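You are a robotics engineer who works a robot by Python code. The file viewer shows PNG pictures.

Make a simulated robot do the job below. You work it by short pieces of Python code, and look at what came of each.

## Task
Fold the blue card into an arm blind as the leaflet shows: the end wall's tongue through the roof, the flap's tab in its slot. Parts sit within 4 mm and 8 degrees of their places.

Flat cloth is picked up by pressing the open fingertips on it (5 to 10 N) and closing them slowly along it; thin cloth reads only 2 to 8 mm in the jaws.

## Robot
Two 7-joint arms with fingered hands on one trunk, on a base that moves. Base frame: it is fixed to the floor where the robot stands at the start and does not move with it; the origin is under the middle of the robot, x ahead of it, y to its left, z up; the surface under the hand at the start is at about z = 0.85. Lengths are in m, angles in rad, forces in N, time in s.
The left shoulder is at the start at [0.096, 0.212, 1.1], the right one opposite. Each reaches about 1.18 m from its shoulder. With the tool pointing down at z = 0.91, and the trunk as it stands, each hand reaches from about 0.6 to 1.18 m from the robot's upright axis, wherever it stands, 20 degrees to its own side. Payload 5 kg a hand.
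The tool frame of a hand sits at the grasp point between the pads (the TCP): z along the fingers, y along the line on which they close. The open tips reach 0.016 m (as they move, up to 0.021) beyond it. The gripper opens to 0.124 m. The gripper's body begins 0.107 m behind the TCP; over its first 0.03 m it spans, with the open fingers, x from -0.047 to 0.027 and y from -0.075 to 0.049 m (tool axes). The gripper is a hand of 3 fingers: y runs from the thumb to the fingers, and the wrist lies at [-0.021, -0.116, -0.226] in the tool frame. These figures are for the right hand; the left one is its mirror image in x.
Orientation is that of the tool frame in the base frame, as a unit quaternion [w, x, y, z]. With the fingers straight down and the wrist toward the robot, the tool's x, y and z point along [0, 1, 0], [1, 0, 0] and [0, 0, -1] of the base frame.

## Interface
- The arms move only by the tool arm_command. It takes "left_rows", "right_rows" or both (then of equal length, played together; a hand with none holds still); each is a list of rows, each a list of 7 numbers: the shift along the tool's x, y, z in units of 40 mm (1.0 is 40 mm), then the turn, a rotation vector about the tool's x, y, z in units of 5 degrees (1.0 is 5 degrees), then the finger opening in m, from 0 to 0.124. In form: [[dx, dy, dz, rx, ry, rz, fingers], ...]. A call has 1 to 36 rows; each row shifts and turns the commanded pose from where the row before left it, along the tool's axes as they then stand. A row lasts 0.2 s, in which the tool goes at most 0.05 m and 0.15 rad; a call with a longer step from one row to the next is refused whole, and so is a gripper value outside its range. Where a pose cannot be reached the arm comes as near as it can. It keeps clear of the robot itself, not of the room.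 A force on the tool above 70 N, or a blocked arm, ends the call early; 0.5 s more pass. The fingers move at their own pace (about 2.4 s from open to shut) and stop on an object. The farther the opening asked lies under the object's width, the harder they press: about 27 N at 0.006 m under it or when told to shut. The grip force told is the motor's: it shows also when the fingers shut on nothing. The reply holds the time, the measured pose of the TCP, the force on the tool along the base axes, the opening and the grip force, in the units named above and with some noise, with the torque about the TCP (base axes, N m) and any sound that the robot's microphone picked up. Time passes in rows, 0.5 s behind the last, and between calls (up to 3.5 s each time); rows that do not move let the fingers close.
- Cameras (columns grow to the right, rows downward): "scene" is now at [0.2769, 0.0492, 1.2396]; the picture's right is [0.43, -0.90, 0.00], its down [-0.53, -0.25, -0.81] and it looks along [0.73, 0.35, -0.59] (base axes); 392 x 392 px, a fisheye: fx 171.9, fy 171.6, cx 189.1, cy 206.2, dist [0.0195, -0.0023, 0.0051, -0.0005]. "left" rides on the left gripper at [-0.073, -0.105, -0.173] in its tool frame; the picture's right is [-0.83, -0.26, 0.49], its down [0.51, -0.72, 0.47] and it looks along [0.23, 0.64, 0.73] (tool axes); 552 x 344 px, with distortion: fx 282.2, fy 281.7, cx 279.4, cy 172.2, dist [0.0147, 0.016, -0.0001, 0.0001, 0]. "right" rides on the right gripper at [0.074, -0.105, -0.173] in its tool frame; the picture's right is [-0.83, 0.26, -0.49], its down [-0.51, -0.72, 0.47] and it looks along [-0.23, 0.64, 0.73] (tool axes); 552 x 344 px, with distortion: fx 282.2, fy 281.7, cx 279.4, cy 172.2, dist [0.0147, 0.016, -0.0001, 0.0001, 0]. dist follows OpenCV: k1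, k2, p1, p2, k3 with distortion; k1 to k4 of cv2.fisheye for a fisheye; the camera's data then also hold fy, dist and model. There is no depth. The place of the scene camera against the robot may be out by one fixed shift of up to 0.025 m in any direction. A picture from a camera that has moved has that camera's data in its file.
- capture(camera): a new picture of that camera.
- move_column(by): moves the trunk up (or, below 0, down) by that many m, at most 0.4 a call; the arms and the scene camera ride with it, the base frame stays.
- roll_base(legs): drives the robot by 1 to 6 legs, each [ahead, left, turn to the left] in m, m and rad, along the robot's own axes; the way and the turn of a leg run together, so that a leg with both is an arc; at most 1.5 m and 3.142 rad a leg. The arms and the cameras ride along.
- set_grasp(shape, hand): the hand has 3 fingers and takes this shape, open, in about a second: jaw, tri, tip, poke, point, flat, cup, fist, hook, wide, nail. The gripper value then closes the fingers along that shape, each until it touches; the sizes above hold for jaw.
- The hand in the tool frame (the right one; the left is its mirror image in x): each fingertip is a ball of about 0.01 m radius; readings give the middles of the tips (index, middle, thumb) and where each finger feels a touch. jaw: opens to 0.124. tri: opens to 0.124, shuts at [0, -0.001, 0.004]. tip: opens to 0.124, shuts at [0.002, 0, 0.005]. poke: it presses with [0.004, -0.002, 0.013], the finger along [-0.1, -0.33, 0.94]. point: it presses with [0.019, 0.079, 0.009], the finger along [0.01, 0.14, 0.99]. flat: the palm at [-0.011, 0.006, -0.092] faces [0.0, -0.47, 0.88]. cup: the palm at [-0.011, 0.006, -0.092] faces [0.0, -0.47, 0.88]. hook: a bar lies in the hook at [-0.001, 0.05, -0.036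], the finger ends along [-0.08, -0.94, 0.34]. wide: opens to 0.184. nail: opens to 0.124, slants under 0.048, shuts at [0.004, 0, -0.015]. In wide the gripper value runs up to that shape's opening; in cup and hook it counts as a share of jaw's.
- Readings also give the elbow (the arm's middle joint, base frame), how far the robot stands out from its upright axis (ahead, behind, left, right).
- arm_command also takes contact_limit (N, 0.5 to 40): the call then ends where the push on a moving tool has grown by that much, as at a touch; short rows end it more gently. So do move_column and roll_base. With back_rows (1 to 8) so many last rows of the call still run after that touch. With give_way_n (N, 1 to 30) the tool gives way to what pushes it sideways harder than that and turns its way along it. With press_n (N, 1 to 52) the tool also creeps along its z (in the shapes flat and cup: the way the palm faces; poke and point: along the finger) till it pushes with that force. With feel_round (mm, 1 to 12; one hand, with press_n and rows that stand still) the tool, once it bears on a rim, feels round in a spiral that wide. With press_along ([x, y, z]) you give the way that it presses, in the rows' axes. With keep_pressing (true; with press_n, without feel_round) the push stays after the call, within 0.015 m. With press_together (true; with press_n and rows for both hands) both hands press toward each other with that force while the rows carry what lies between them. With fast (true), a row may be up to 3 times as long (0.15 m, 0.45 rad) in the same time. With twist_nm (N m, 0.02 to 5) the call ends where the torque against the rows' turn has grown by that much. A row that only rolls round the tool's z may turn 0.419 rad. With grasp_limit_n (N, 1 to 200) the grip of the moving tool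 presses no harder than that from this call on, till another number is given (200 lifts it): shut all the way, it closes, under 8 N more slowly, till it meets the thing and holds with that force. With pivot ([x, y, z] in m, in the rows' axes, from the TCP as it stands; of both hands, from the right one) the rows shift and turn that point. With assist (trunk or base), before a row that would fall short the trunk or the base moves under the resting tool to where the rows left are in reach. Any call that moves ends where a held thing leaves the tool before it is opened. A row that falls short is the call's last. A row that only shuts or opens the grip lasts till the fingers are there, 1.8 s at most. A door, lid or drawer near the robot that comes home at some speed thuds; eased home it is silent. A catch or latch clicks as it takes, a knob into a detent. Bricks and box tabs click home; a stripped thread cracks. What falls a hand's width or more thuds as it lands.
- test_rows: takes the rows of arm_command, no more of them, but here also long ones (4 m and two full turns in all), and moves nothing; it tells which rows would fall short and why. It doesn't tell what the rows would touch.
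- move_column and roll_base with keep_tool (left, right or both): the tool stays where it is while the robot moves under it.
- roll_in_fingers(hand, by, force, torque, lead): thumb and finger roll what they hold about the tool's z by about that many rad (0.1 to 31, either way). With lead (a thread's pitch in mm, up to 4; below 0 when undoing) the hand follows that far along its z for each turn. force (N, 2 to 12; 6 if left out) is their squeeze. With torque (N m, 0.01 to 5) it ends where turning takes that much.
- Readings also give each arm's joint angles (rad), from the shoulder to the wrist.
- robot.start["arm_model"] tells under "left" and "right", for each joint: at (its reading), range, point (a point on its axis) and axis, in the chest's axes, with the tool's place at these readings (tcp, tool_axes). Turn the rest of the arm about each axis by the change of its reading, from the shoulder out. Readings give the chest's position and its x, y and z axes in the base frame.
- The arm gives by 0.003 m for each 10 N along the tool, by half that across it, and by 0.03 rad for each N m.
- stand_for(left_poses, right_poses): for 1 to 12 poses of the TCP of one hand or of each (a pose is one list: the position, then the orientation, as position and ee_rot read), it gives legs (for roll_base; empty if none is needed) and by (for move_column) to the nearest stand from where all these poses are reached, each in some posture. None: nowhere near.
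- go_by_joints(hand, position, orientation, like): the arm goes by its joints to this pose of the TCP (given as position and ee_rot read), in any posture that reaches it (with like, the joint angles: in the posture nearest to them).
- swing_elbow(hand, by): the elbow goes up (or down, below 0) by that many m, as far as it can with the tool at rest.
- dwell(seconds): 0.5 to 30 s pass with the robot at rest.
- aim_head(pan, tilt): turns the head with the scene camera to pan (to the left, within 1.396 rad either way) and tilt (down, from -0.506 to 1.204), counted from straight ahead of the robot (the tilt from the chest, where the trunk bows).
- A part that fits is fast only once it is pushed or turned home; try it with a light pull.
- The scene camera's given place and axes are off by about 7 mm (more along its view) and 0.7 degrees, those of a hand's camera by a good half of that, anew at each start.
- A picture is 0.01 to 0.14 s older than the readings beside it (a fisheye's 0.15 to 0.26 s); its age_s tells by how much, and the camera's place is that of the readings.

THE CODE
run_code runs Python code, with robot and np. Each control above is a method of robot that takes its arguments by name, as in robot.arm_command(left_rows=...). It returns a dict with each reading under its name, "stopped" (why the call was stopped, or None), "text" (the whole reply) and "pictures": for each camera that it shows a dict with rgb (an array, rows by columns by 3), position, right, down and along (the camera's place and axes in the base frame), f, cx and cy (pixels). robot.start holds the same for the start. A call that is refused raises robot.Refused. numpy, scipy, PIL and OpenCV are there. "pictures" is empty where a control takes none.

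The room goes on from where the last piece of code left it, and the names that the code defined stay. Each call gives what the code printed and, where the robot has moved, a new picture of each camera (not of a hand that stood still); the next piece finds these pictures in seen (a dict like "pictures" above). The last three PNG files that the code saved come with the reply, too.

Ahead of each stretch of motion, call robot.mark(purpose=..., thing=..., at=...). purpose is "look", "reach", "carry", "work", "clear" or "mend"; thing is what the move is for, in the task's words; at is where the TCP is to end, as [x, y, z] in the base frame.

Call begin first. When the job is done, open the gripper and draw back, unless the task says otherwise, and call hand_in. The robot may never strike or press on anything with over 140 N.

Request:
begin()

```text
The code runs in /workdir/runs/start0.
time_s: 0.0
left_position: [0.706, 0.3513, 1.1149]
left_ee_rot: [-0.001, 0.707, 0.707, 0.001]
left_force: [-0.1, -0.3, 0.4]
left_wrist_torque: [0.0, 0.0, 0.02]
left_finger_gap: 0.1234
left_gripper_force: 0.1
left_shape: jaw
left_fingertips: [[-0.0088, 0.0709, 0.0037], [0.0158, 0.0708, 0.0049], [-0.0005, -0.0714, 0.0009]]
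left_joint angles: [1.738, 0.86, -0.342, 1.958, 1.042, -1.991, 0.565]
left_elbow: [0.4005, 0.5653, 0.988]
right_position: [0.7986, -0.2372, 1.1526]
right_ee_rot: [0.0, 0.707, 0.707, 0.0]
right_force: [-0.1, 0.3, 0.4]
right_wrist_torque: [-0.01, 0.01, -0.02]
right_finger_gap: 0.1237
right_gripper_force: 0.0
right_shape: jaw
right_fingertips: [[0.0091, 0.0712, 0.0042], [-0.0161, 0.0719, 0.0051], [-0.0003, -0.0721, 0.0018]]
right_joint angles: [2.136, 0.773, -0.869, 1.737, -2.028, 1.798, -2.405]
right_elbow: [0.4597, -0.5262, 1.1054]
trunk travel left (down, up): [-0.29, 0.274]
robot x, y, heading: [0.0025, -0.0009, 0.006]
stands out: [0.893, 0.295, 0.663, 0.623]
chest position: [0.0808, -0.0001, 1.1116]
chest axes: [[0.8145, 0.0, -0.5802], [0.0, 1.0, 0.0], [0.5802, 0.0, 0.8145]]
head pan, tilt: [0.445, 0.634]
at 0 s; pictures: scene, right, left
```

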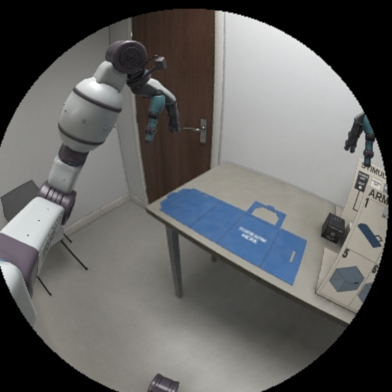

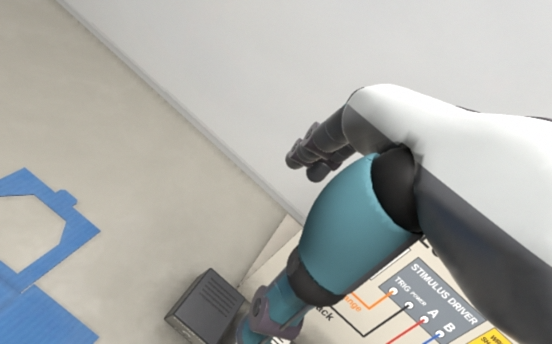

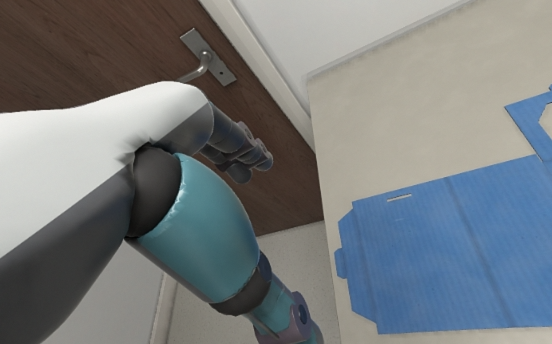

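```python
from PIL import Image
import cv2, json
print(robot.start.keys())
for k,v in robot.start['pictures'].items():
    print(k,{a:b for a,b in v.items() if a!='rgb'})
print(robot.start['arm_model'])
def save(p,name,s=3,box=None):
    im=Image.fromarray(p['rgb'] if isinstance(p,dict) else p)
    if box: im=im.crop(box)
    im=im.resize((int(im.width*s),int(im.height*s)),Image.BICUBIC)
    im.save(name)
S0=robot.start['pictures']
save(S0['scene'],'a.png',3)
save(S0['left'],'b.png',2)
save(S0['right'],'c.png',2)
print([m for m in dir(robot) if not m.startswith('_')])
```

```text
dict_keys(['stopped', 'text', 'time_s', 'left_position', 'left_ee_rot', 'left_force', 'left_wrist_torque', 'left_finger_gap', 'left_gripper_force', 'left_shape', 'left_fingertips', 'left_joint angles', 'left_elbow', 'right_position', 'right_ee_rot', 'right_force', 'right_wrist_torque', 'right_finger_gap', 'right_gripper_force', 'right_shape', 'right_fingertips', 'right_joint angles', 'right_elbow', 'trunk travel left (down, up)', 'robot x, y, heading', 'stands out', 'chest position', 'chest axes', 'head pan, tilt', 'pictures', 'arm_model'])
scene {'position': array([0.2769, 0.0492, 1.2396]), 'right': array([ 0.431 , -0.9024,  0.    ]), 'down': array([-0.5337, -0.2549, -0.8064]), 'along': array([ 0.7276,  0.3475, -0.5914]), 'f': 171.9, 'cx': 189.1, 'cy': 206.2, 'fy': 171.6, 'dist': array([ 0.0195, -0.0023,  0.0051, -0.0005]), 'model': 'fisheye', 'age_s': 0.216}
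right {'position': array([ 0.6936, -0.1638,  1.3244]), 'right': array([ 0.2616, -0.8301,  0.4925]), 'down': array([-0.7216, -0.5071, -0.4713]), 'along': array([ 0.641 , -0.2321, -0.7316]), 'f': 282.2, 'cx': 279.4, 'cy': 172.2, 'fy': 281.7, 'dist': array([ 0.0147,  0.016 , -0.0001,  0.0001,  0.    ]), 'model': 'radial', 'age_s': 0.045}
left {'position': array([0.6022, 0.2773, 1.2879]), 'right': array([-0.263 , -0.8297, -0.4924]), 'down': array([-0.7212,  0.5081, -0.4709]), 'along': array([ 0.6409,  0.2313, -0.7319]), 'f': 282.2, 'cx': 279.4, 'cy': 172.2, 'fy': 281.7, 'dist': array([ 0.0147,  0.016 , -0.0001,  0.0001,  0.    ]), 'model': 'radial', 'age_s': 0.034}
{'left': {'at': [1.73905, 0.86027, -0.34191, 1.95913, 1.04196, -1.9916, 0.56479], 'range': [[-1.15192, 2.96706], [-0.40143, 2.56563], [-2.56563, 2.56563], [0.03491, 2.51327], [-2.86234, 2.86234], [-2.00713, 2.00713], [-3.00197, 3.00197]], 'point': [[0.02, 0.1279, 0.0], [0.02, 0.2117, 0.0], [0.1123, 0.3205, 0.0157], [0.331, 0.5665, 0.0871], [0.3313, 0.5196, 0.2252], [0.2841, 0.3726, 0.4827], [0.3365, 0.3726, 0.4662]], 'axis': [[0.0, -1.0, 0.0], [-0.1674, 0.0, 0.9859], [-0.643, -0.758, -0.1092], [0.7602, -0.6145, -0.2111], [0.1575, 0.4894, -0.8577], [-0.1607, -0.8443, -0.5113], [-0.9537, -0.0006, 0.3008]], 'slides': [False, False, False, False, False, False, False], 'tcp': [0.5093, 0.3514, 0.3663], 'tool_axes': [[-0.0003, 1.0, 0.001], [0.8142, -0.0003, 0.5806], [0.5806, 0.001, -0.8142]]}, 'right': {'at': [2.13611, 0.77283, -0.8683, 1.73695, -2.02772, 1.79786, -2.40506], 'range': [[-1.15192, 2.96706], [-0.40143, 2.56563], [-2.56563, 2.56563], [0.03491, 2.51327], [-2.86234, 2.86234], [-2.00713, 2.00713], [-3.00197, 3.00197]], 'point': [[0.02, -0.128, 0.0], [0.02, -0.2117, 0.0], [0.1068, -0.3119, 0.055], [0.3129, -0.5261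, 0.2133], [0.3353, -0.4551, 0.3387], [0.336, -0.2586, 0.5658], [0.3885, -0.2586, 0.5492]], 'axis': [[0.0, -1.0, 0.0], [0.5357, 0.0, -0.8444], [0.6046, -0.6981, 0.3836], [-0.7898, -0.4626, 0.4029], [0.0024, 0.6544, 0.7561], [-0.202, 0.7409, -0.6406], [0.9537, 0.0, -0.3008]], 'slides': [False, False, False, False, False, False, False], 'tcp': [0.5612, -0.2372, 0.4494], 'tool_axes': [[0.0001, 1.0, 0.0001], [0.8142, -0.0001, 0.5806], [0.5806, 0.0001, -0.8142]]}}
['Refused', 'start']
at 0 s; pictures: a.png, b.png, c.png
```

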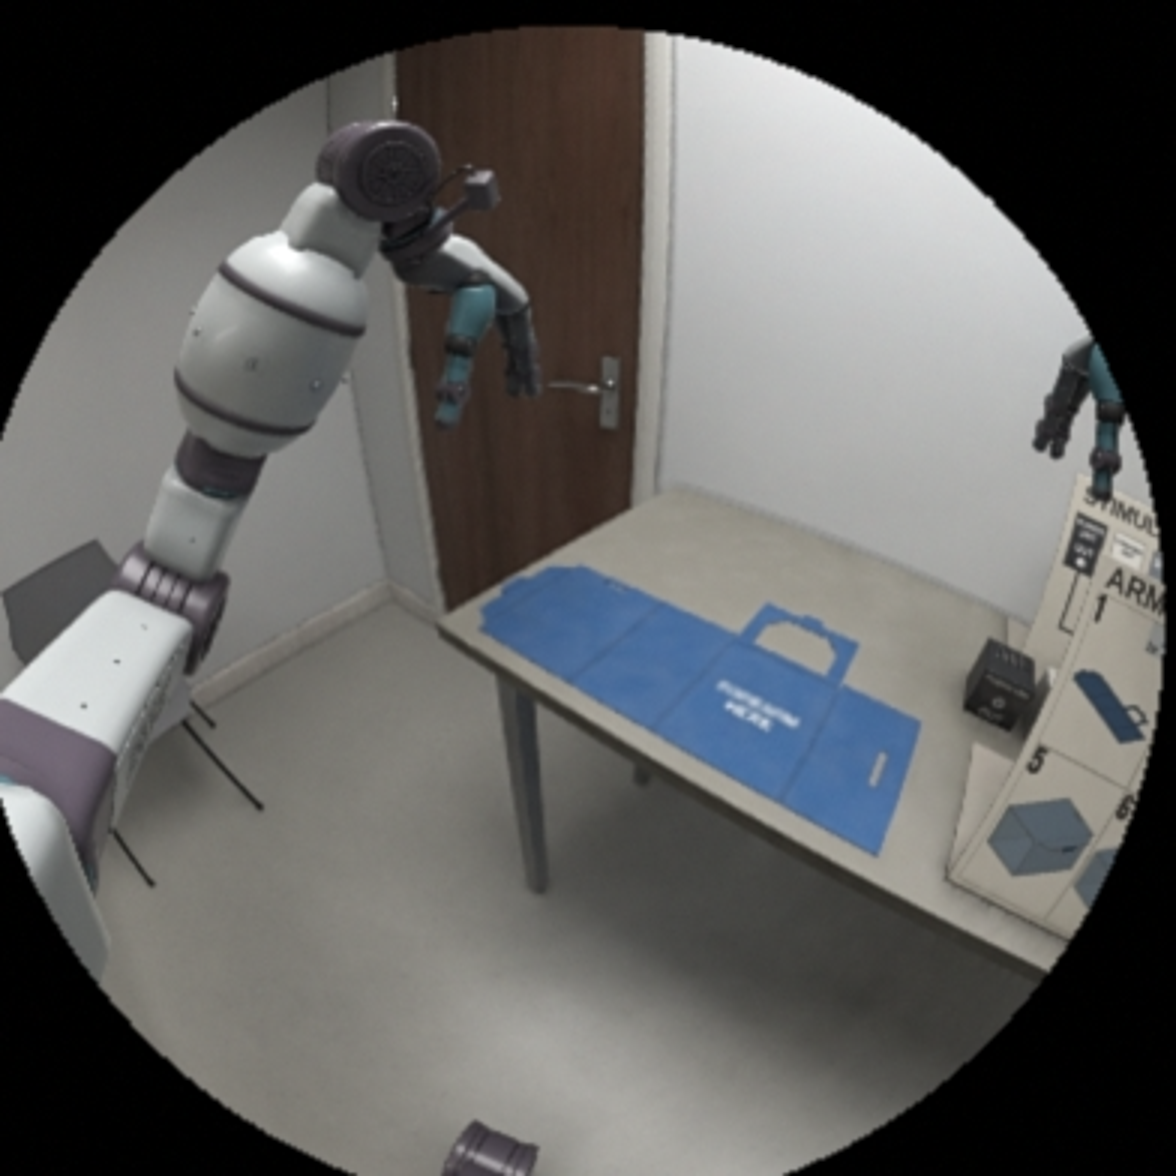

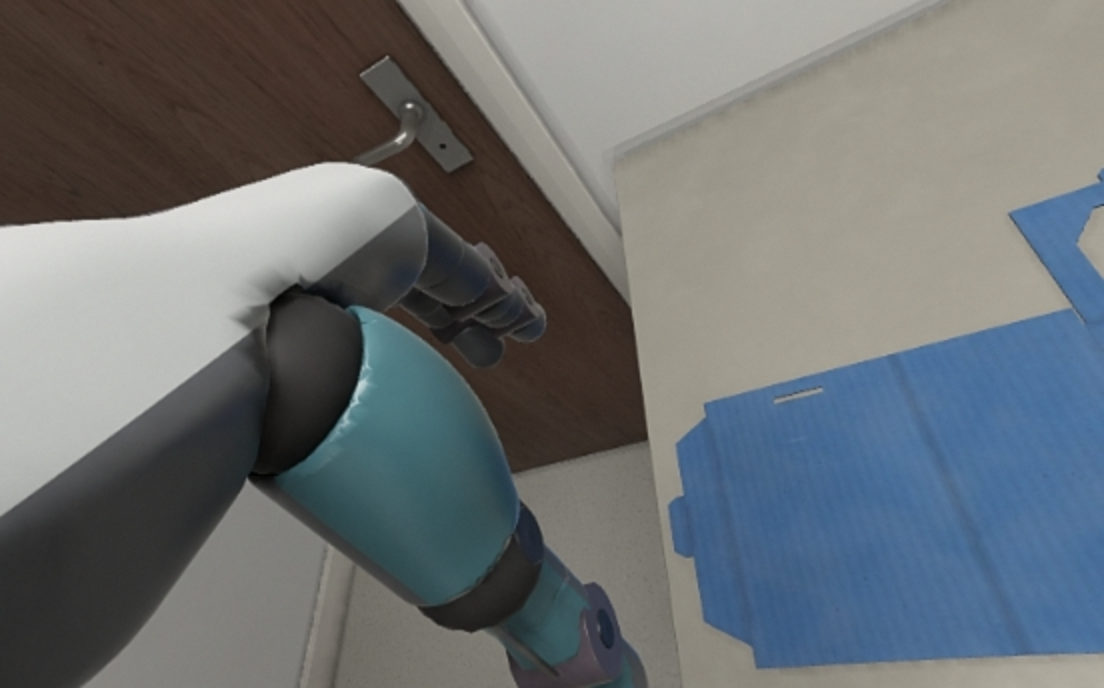

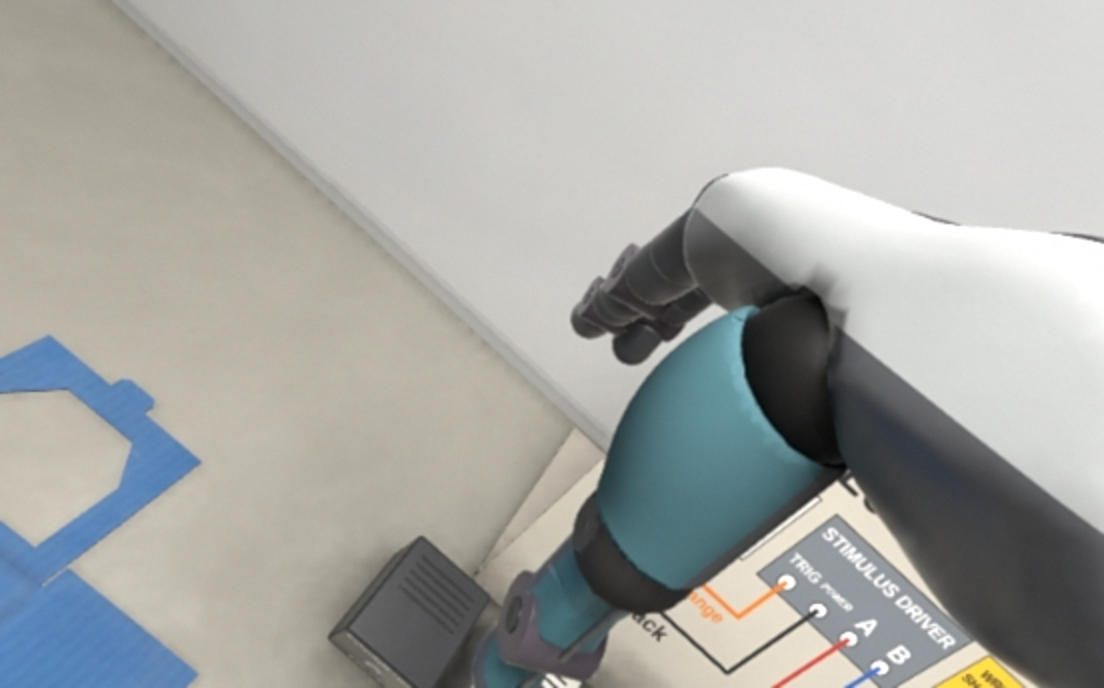

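```python
robot.mark(purpose="look", thing="leaflet", at=[0.7986,-0.2372,1.1526])
r=robot.aim_head(pan=-0.55,tilt=0.45)
print(r['text'])
c=robot.capture(camera='scene')
p=c['pictures']['scene']; S1=p
print({a:b for a,b in p.items() if a!='rgb'})
save(p,'a.png',3)
```

```text
time_s: 1.7
left_position: [0.706, 0.3513, 1.115]
left_ee_rot: [-0.001, 0.707, 0.707, 0.001]
left_force: [0.1, 0.1, -0.9]
left_wrist_torque: [-0.02, 0.02, -0.05]
left_finger_gap: 0.1234
left_gripper_force: 0.1
left_shape: jaw
left_fingertips: [[-0.0088, 0.0709, 0.0037], [0.0158, 0.0708, 0.0049], [-0.0005, -0.0714, 0.0009]]
left_joint angles: [1.738, 0.86, -0.342, 1.958, 1.042, -1.991, 0.565]
left_elbow: [0.3988, 0.5667, 0.9919]
right_position: [0.7986, -0.2372, 1.1526]
right_ee_rot: [0.0, 0.707, 0.707, 0.0]
right_force: [0.3, -0.1, -1.1]
right_wrist_torque: [0.03, 0.01, 0.03]
right_finger_gap: 0.1241
right_gripper_force: 0.0
right_shape: jaw
right_fingertips: [[0.0091, 0.0712, 0.0042], [-0.0161, 0.0719, 0.0051], [-0.0003, -0.0721, 0.0018]]
right_joint angles: [2.136, 0.773, -0.869, 1.737, -2.028, 1.798, -2.405]
right_elbow: [0.4597, -0.5262, 1.1054]
trunk travel left (down, up): [-0.29, 0.274]
robot x, y, heading: [0.0025, -0.0009, 0.006]
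stands out: [0.893, 0.295, 0.663, 0.623]
chest position: [0.0807, -0.0001, 1.1116]
chest axes: [[0.8145, 0.0, -0.5802], [0.0, 1.0, 0.0], [0.5802, 0.0, 0.8145]]
head pan, tilt: [-0.55, 0.452]
{'position': array([ 0.2777, -0.0636,  1.261 ]), 'right': array([-0.5229, -0.8524,  0.    ]), 'down': array([-0.3718,  0.2281, -0.8999]), 'along': array([ 0.767 , -0.4706, -0.4362]), 'f': 171.9, 'cx': 189.1, 'cy': 206.2, 'fy': 171.6, 'dist': array([ 0.0195, -0.0023,  0.0051, -0.0005]), 'model': 'fisheye', 'age_s': 0.241}
at 2 s; pictures: scene, a.png
```

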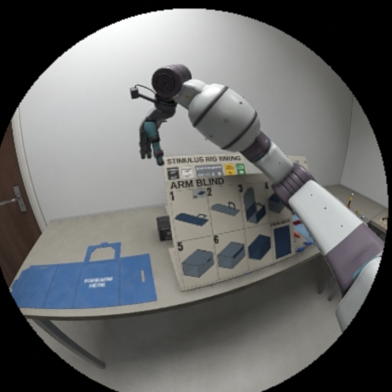

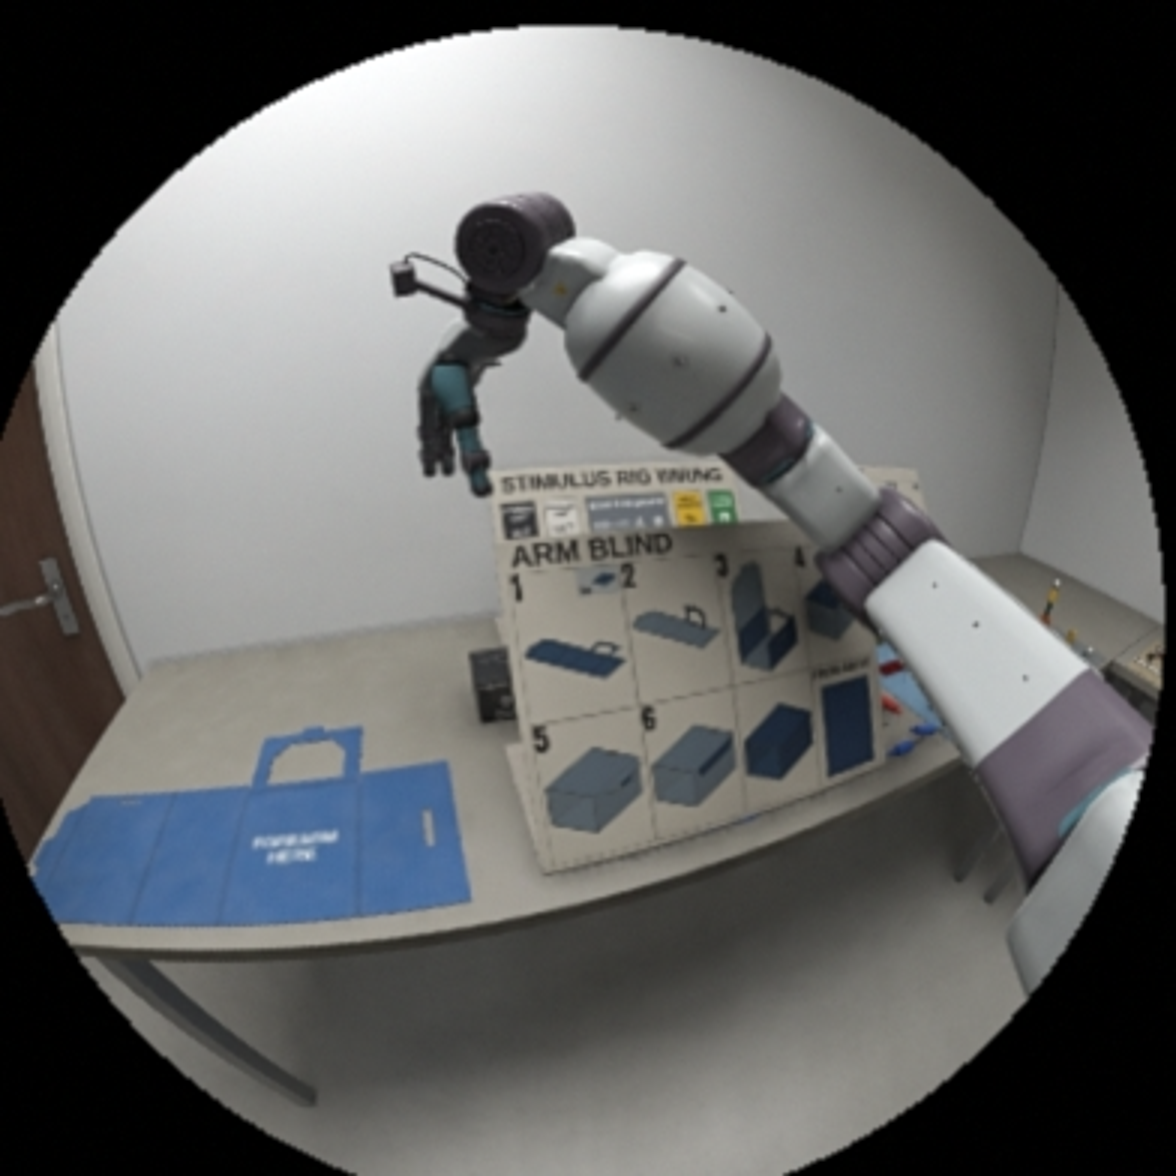

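```python
def stack(cam,n=8):
    ims=[];p=None
    for i in range(n):
        p=robot.capture(camera=cam)['pictures'][cam]
        ims.append(p['rgb'].astype(float))
    q=dict(p); q['rgb']=np.clip(np.mean(ims,0),0,255).astype(np.uint8); q['f32']=np.mean(ims,0)
    return q
S1=stack('scene',10)
def sharp(a,s=1.0,k=1.0):
    a=a.astype(float); b=cv2.GaussianBlur(a,(0,0),s)
    return np.clip(a+k*(a-b),0,255).astype(np.uint8)
im=Image.fromarray(sharp(S1['f32'])).crop((160,165,305,298)); im=im.resize((im.width*9,im.height*9),Image.LANCZOS); im.save('a.png')
```

```text
at 2 s; pictures: a.png
```

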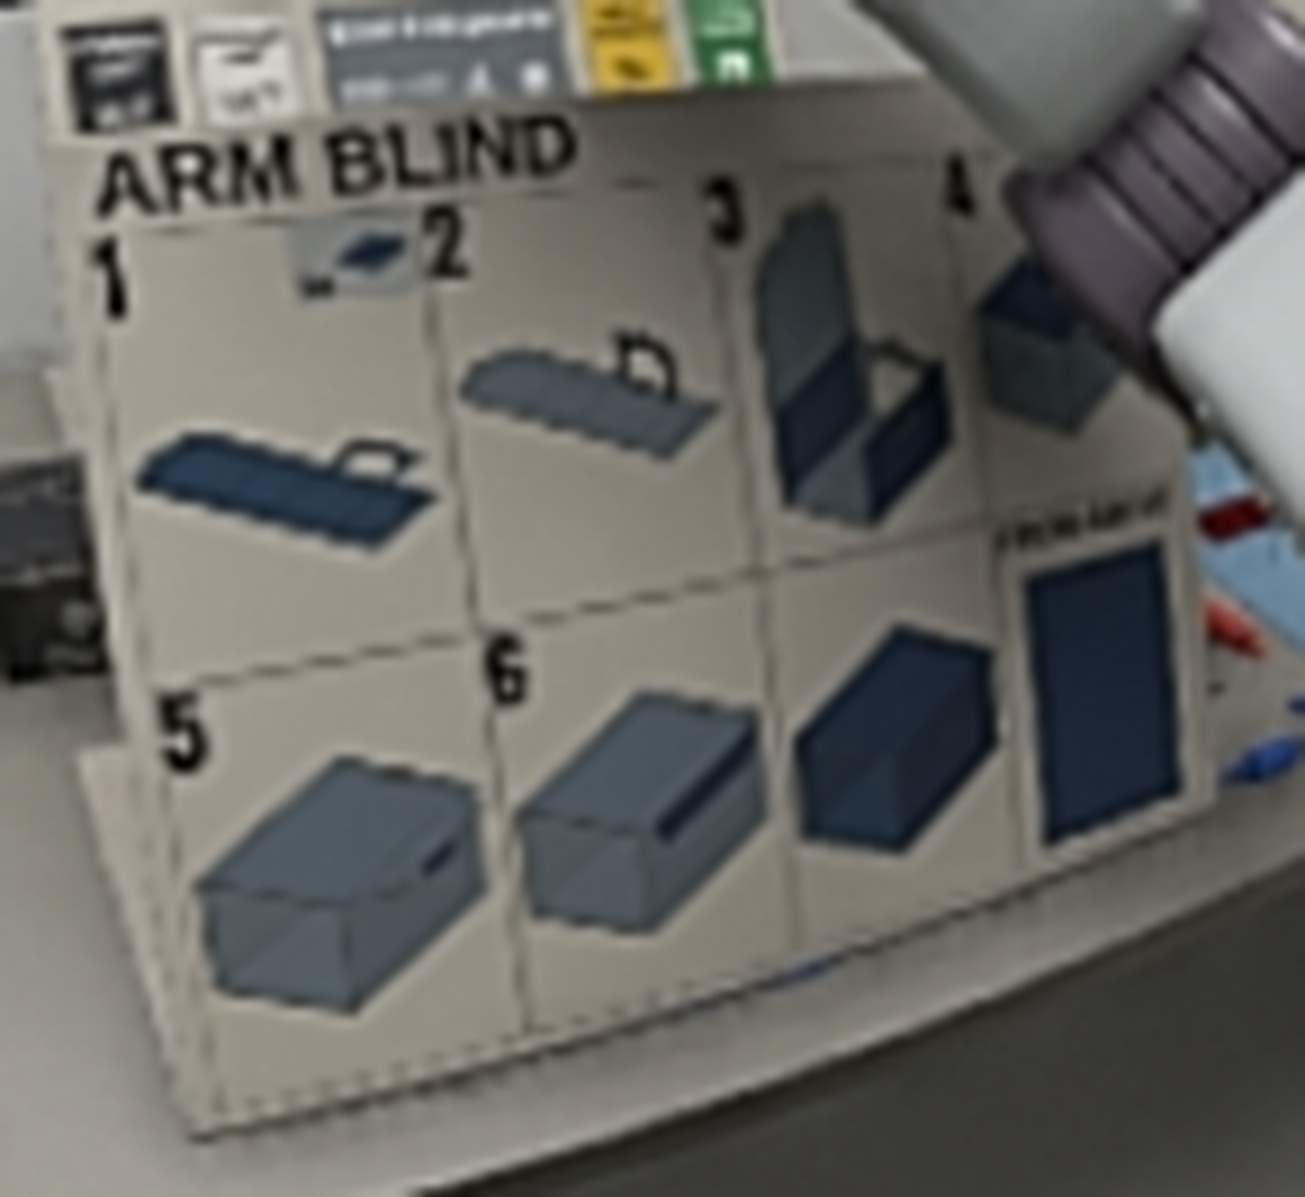

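```python
from scipy.spatial.transform import Rotation as Rot
from scipy.optimize import least_squares
def camR(p): return np.array([p['right'],p['down'],p['along']],float)
def proj(p,P):
    P=np.asarray(P,float); sh=P.shape[:-1]; P=P.reshape(-1,3)
    c=(P-np.array(p['position']))@camR(p).T
    d=p['dist']
    if p['model']=='fisheye':
        r=np.hypot(c[:,0],c[:,1]); th=np.arctan2(r,c[:,2])
        td=th*(1+d[0]*th**2+d[1]*th**4+d[2]*th**6+d[3]*th**8)
        u=p['f']*td*c[:,0]/np.maximum(r,1e-9)+p['cx']; v=p['fy']*td*c[:,1]/np.maximum(r,1e-9)+p['cy']
    else:
        z=np.where(c[:,2]>1e-3,c[:,2],np.nan)
        x=c[:,0]/z;y=c[:,1]/z;r2=x*x+y*y
        k=1+d[0]*r2+d[1]*r2**2+d[4]*r2**3
        xd=x*k+2*d[2]*x*y+d[3]*(r2+2*x*x); yd=y*k+d[2]*(r2+2*y*y)+2*d[3]*x*y
        u=p['f']*xd+p['cx'];v=p['fy']*yd+p['cy']
    return np.stack([u,v],-1).reshape(sh+(2,))
def ray(p,uv):
    K=np.array([[p['f'],0,p['cx']],[0,p['fy'],p['cy']],[0,0,1]])
    uv=np.array(uv,float).reshape(-1,1,2)
    if p['model']=='fisheye':
        xd=(uv[:,0,0]-p['cx'])/p['f'];yd=(uv[:,0,1]-p['cy'])/p['fy'];td=np.hypot(xd,yd);th=td.copy();d=p['dist']
        for _ in range(20): th=td/(1+d[0]*th**2+d[1]*th**4+d[2]*th**6+d[3]*th**8)
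        c=np.stack([np.sin(th)*xd/td,np.sin(th)*yd/td,np.cos(th)],-1)
    else:
        n=cv2.undistortPoints(uv,K,np.array(p['dist'],float))[:,0]
        c=np.c_[n,np.ones(len(n))];c/=np.linalg.norm(c,axis=1)[:,None]
    return c@camR(p)
def onz(p,uv,z):
    d=ray(p,uv);o=np.array(p['position']);return o+d*((z-o[2])/d[:,2])[:,None]
def top(p,z=0.85,xr=(0.45,1.05),yr=(-0.2,0.55),res=0.0006,grid=True):
    xs=np.arange(xr[1],xr[0],-res);ys=np.arange(yr[1],yr[0],-res)
    X,Y=np.meshgrid(xs,ys,indexing='ij');uv=proj(p,np.stack([X,Y,np.full_like(X,z)],-1))
    uv=np.nan_to_num(uv,nan=-10).astype(np.float32)
    im=cv2.remap(p['rgb'],uv[...,0],uv[...,1],cv2.INTER_CUBIC)
    if grid:
        for x in np.arange(np.ceil(xr[0]*20)/20,xr[1],0.05):
            i=int(round((xr[1]-x)/res));cv2.line(im,(0,i),(12,i),(255,0,0),1);cv2.putText(im,'%.2f'%x,(14,i+4),0,0.4,(255,0,0),1)
            for y in np.arange(np.ceil(yr[0]*20)/20,yr[1],0.05):
                j=int(round((yr[1]-y)/res));cv2.drawMarker(im,(j,i),(255,0,0),0,6,1)
        for y in np.arange(np.ceil(yr[0]*20)/20,yr[1],0.05):
            j=int(round((yr[1]-y)/res));cv2.putText(im,'%.2f'%y,(j-14,12),0,0.4,(255,0,0),1)
    return im
L0=stack('left',6);R0=stack('right',6)
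Image.fromarray(top(S0['scene'])).save('a.png')
Image.fromarray(top(L0)).save('b.png')
Image.fromarray(top(R0)).save('c.png')
```

```text
at 2 s; pictures: a.png, b.png, c.png
```

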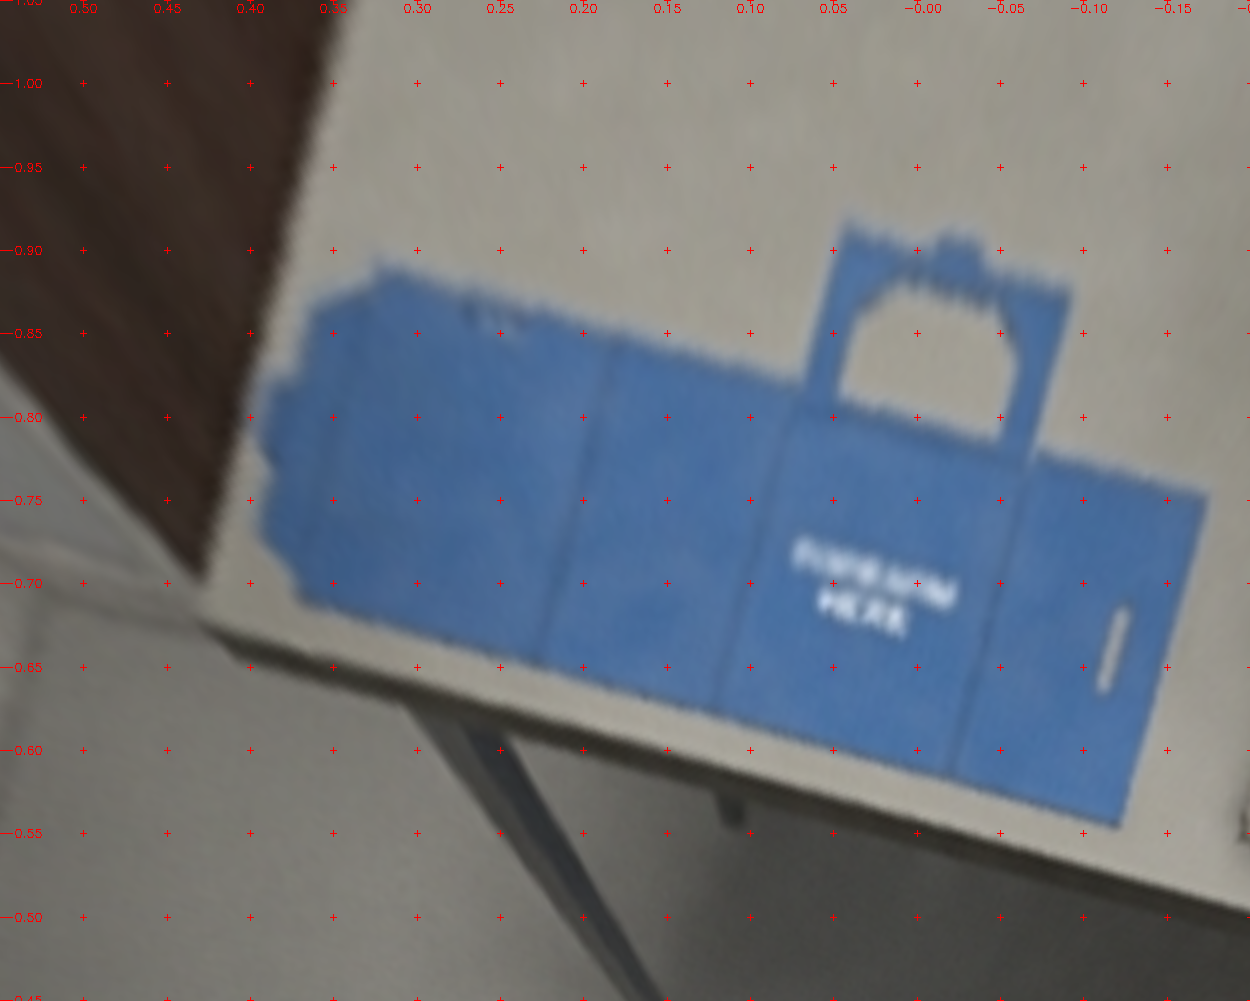

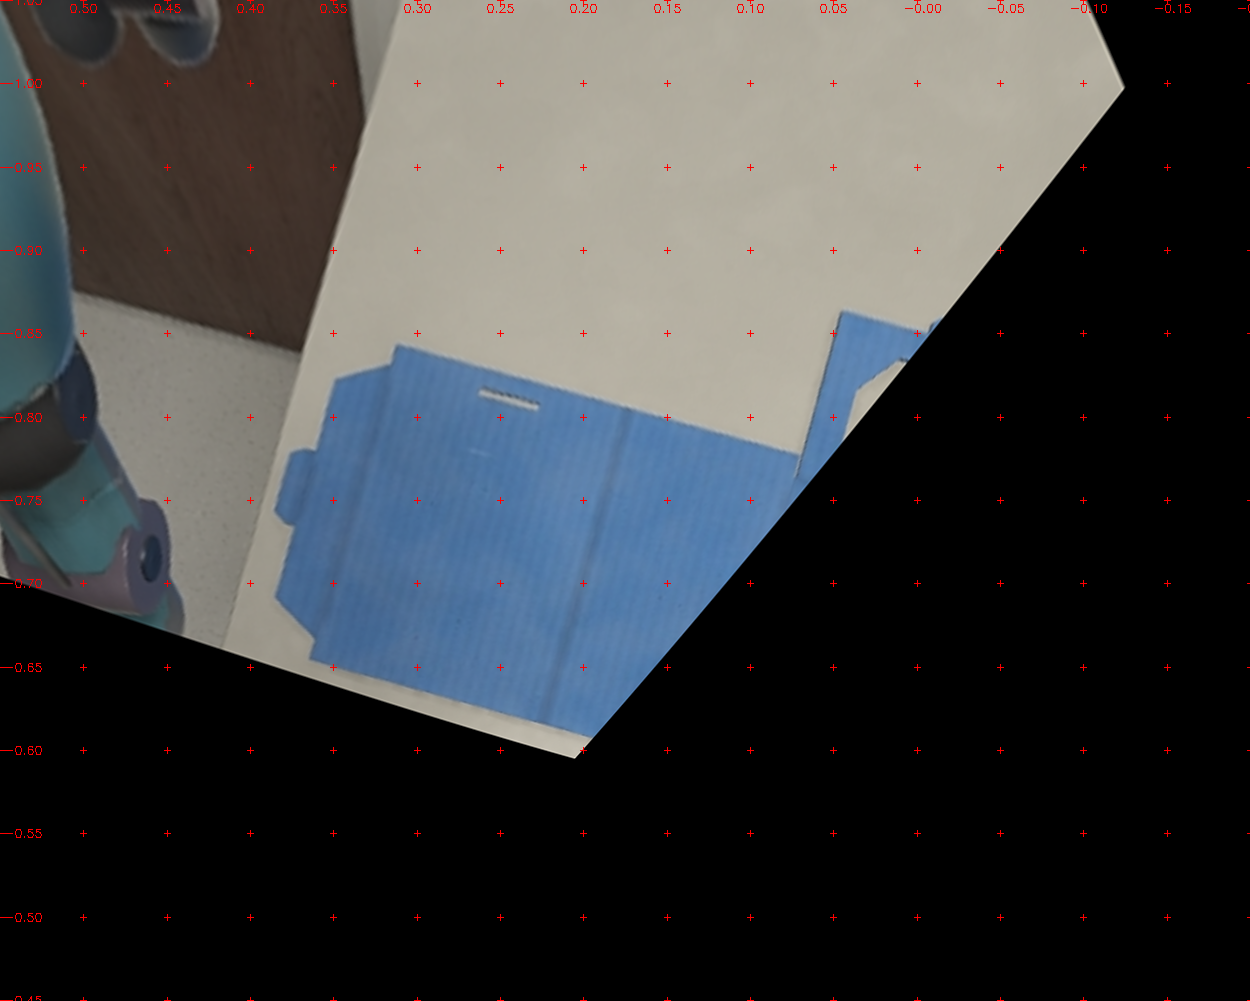

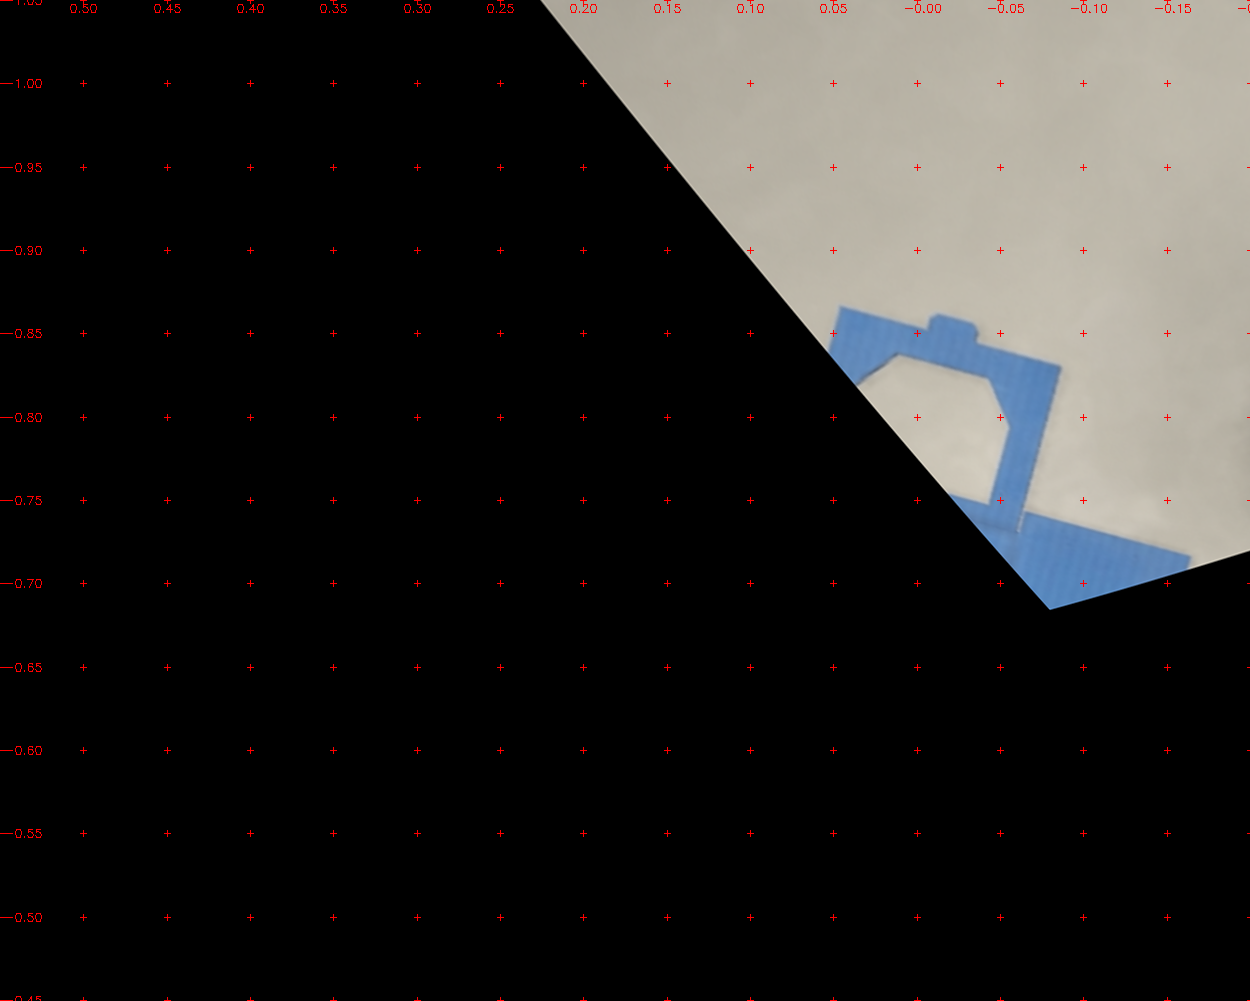

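```python
def zoom(p,box,s,name,k=0.6):
    a=p.get('f32',p['rgb'])
    im=Image.fromarray(sharp(a,1.0,k)).crop(box); im=im.resize((int(im.width*s),int(im.height*s)),Image.LANCZOS); im.save(name)
zoom(L0,(320,70,552,344),4.5,'a.png')
zoom(R0,(0,150,130,344),6,'b.png')
zoom(S1,(0,225,175,325),8,'c.png')
```

```text
at 2 s; pictures: a.png, b.png, c.png
```

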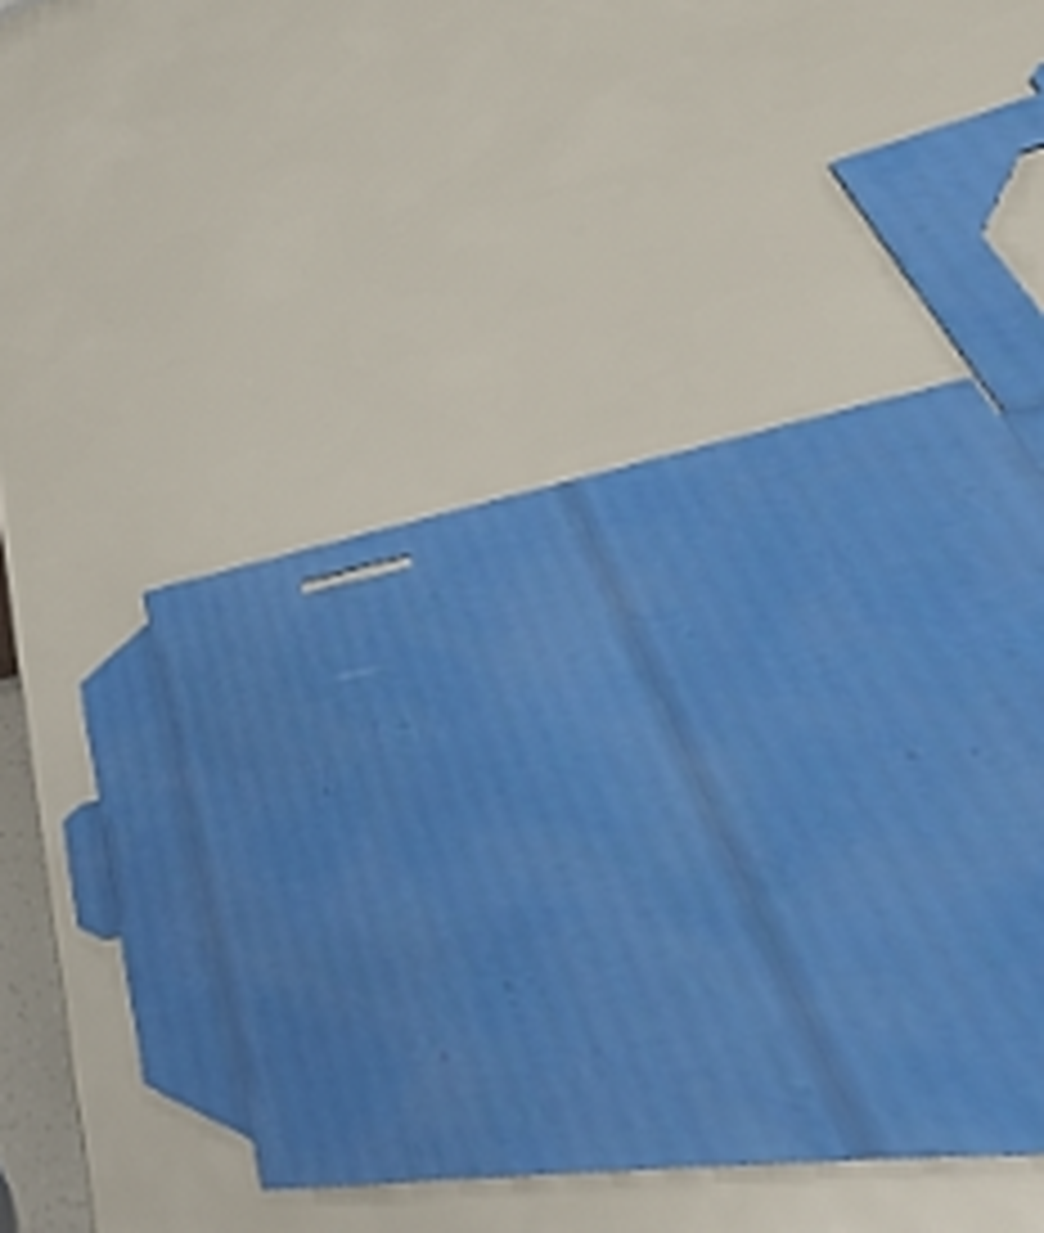

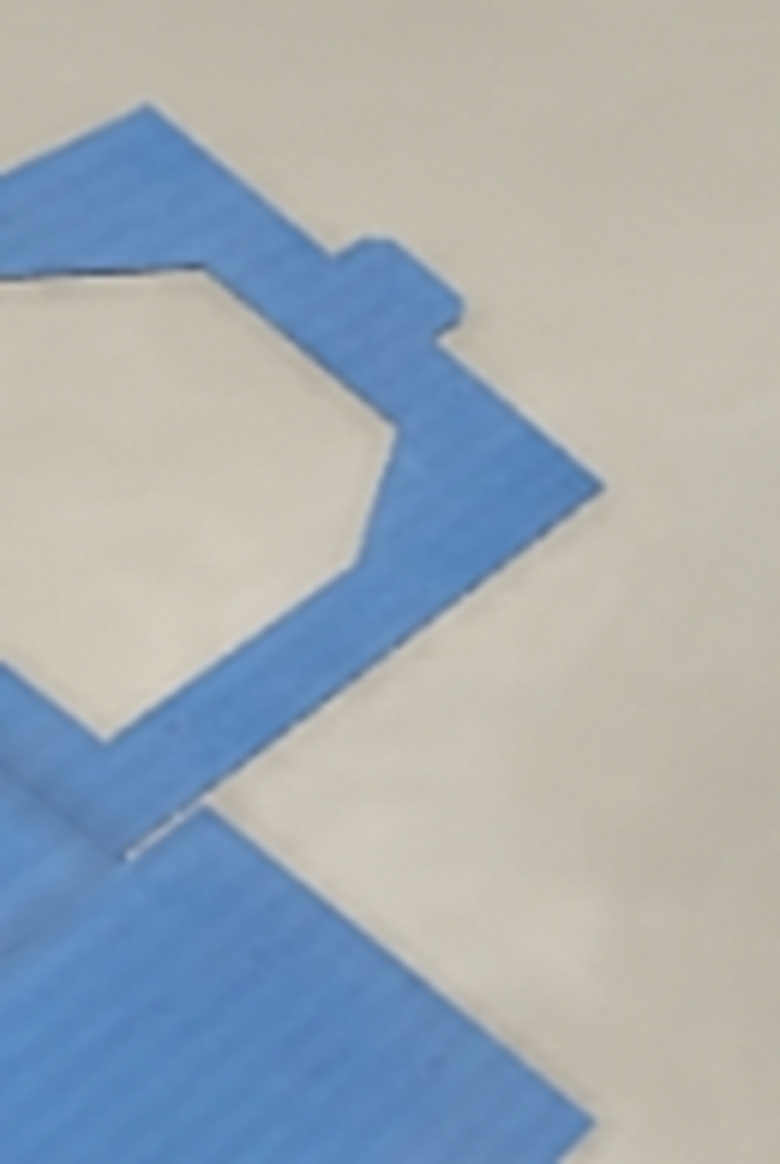

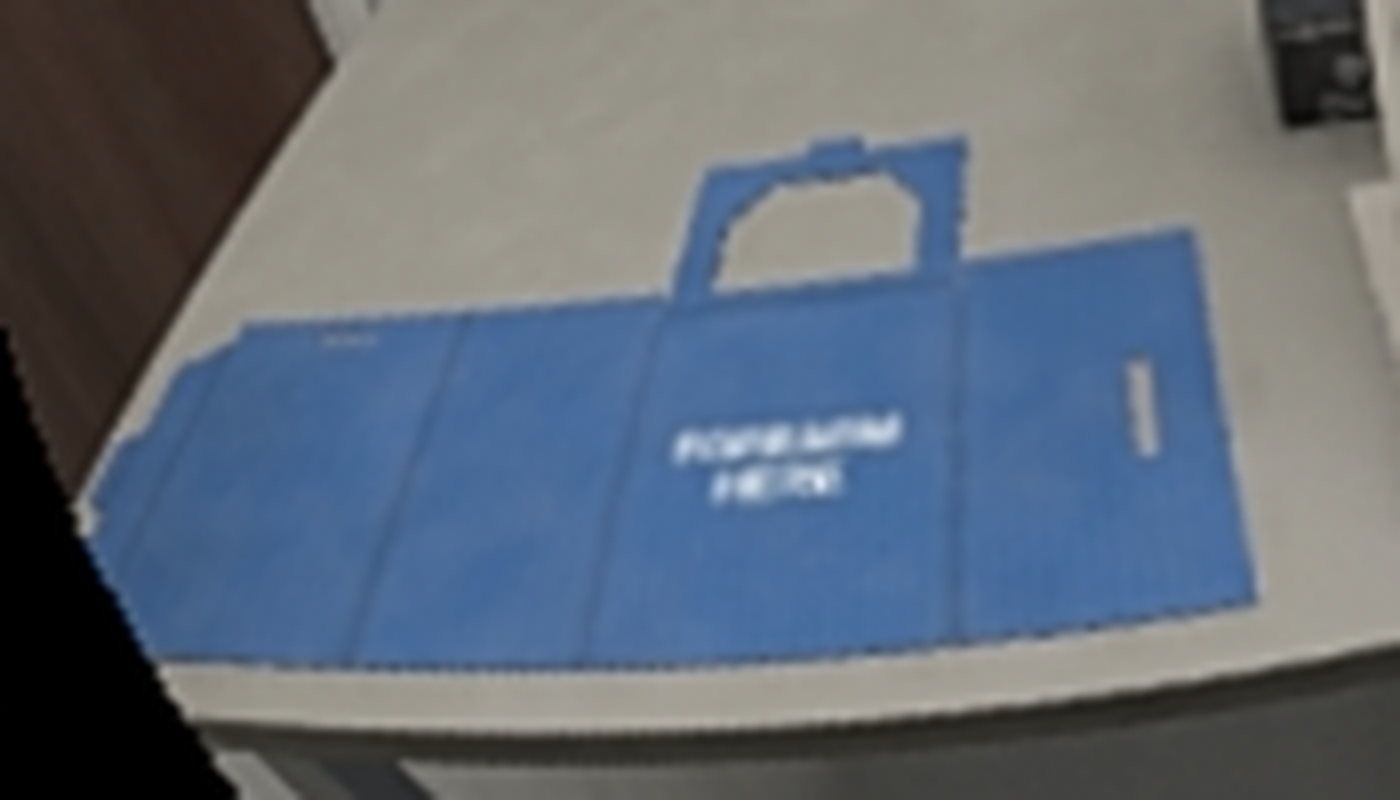

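```python
def unz(box,s,pts): return np.array([[box[0]+(x+0.5)/s-0.5,box[1]+(y+0.5)/s-0.5] for x,y in pts])
Lp=dict(roofFL=(144,594),flapRootF=(149,625),flapF=(81,687),tabRootF=(101,800),tabF=(64,825),tabN=(78,922),tabRootN=(122,937),flapN=(145,1083),flapRootN=(253,1141),roofNL=(262,1190),
 s1=(301,580),s2=(409,553),s3=(412,566),s4=(304,594),rcF=(573,481),rcN=(868,1157),lwFR=(968,378),ecL=(1002,412),eTL=(831,164),a1=(985,234),a2=(1020,152),tRL=(1038,96))
Rp=dict(eTL=(147,102),tRL=(332,259),tTL=(390,238),tTR=(464,300),tRR=(437,342),eTR=(605,487),a2=(203,266),a3=(398,430),a4=(358,565),a5=(106,742),ecR=(126,857),rwFL=(205,805),rwFR=(596,1122))
Luv=dict(zip(Lp,unz((320,70),4.5,Lp.values())));Ruv=dict(zip(Rp,unz((0,150),6,Rp.values())))
zc=0.8515
PL={k:onz(L0,v,zc)[0] for k,v in Luv.items()};PR={k:onz(R0,v,zc)[0] for k,v in Ruv.items()}
d=PL['lwFR']-PL['roofFL'];print(np.degrees(np.arctan2(d[1],d[0]))+90)
d=PR['rwFR']-PL['roofFL'];print(np.degrees(np.arctan2(d[1],d[0]))+90)
d=PR['eTR']-PR['eTL'];print(np.degrees(np.arctan2(d[1],d[0]))+90)
d=PL['roofFL']-PL['roofNL'];print(np.degrees(np.arctan2(d[1],d[0])))
yaw=np.radians(-15.2)
Rc=Rot.from_euler('z',yaw).as_matrix()
O=(PL['ecL']+PR['ecR'])/2;print(O)
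for k,v in PL.items(): print('L',k,np.round((v-O)@Rc*1000,1)[:2])
for k,v in PR.items(): print('R',k,np.round((v-O)@Rc*1000,1)[:2])
def tri(obs):
    A=np.zeros((3,3));b=np.zeros(3)
    for p,uv in obs:
        d=ray(p,uv)[0];M=np.eye(3)-np.outer(d,d);A+=M;b+=M@np.array(p['position'])
    return np.linalg.solve(A,b)
for k in ['eTL','a2','tRL']: print(k,tri([(L0,Luv[k]),(R0,Ruv[k])]))
```

```text
-15.238333788683235
-14.775826953992862
-15.382649702145187
-15.602297875105714
[0.74720968 0.00628331 0.8515    ]
L roofFL [ 11.4 320. ]
L flapRootF [ -1.5 320.5]
L flapF [-19.2 349.9]
L tabRootF [-62.5 349.4]
L tabF [-68.6 364.3]
L tabN [-102.1  364.4]
L tabRootN [-109.1  350. ]
L flapN [-153.   350.5]
L flapRootN [-171.2  321. ]
L roofNL [-183.6  321.4]
L s1 [  0.8 264.4]
L s2 [  0.5 228.2]
L s3 [ -4.5 228.6]
L s4 [ -4.8 264.8]
L rcF [ 11.1 174. ]
L rcN [-183.8  177.1]
L lwFR [11.2 70.8]
L ecL [-2.  68.9]
L eTL [100.7  68.1]
L a1 [57.3 47. ]
L a2 [82.4 27.9]
L tRL [100.6  15.7]
R eTL [104.6  69.2]
R tRL [103.9  14.6]
R tTL [115.3  11.8]
R tTR [115.3 -10.9]
R tRR [104.7 -15.9]
R eTR [104.1 -68.2]
R a2 [86.2 28.4]
R a3 [ 85.7 -28.3]
R a4 [ 61.3 -48.4]
R a5 [ 13.2 -48. ]
R ecR [  2.  -68.9]
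R rwFL [ 14.9 -70.2]
R rwFR [  15.  -172.7]
eTL [0.86458123 0.04524362 0.85104126]
a2 [0.83640683 0.0109188  0.85051424]
tRL [ 0.85087778 -0.00646145  0.84929962]
at 2 s; pictures: none, as the robot has not moved
```

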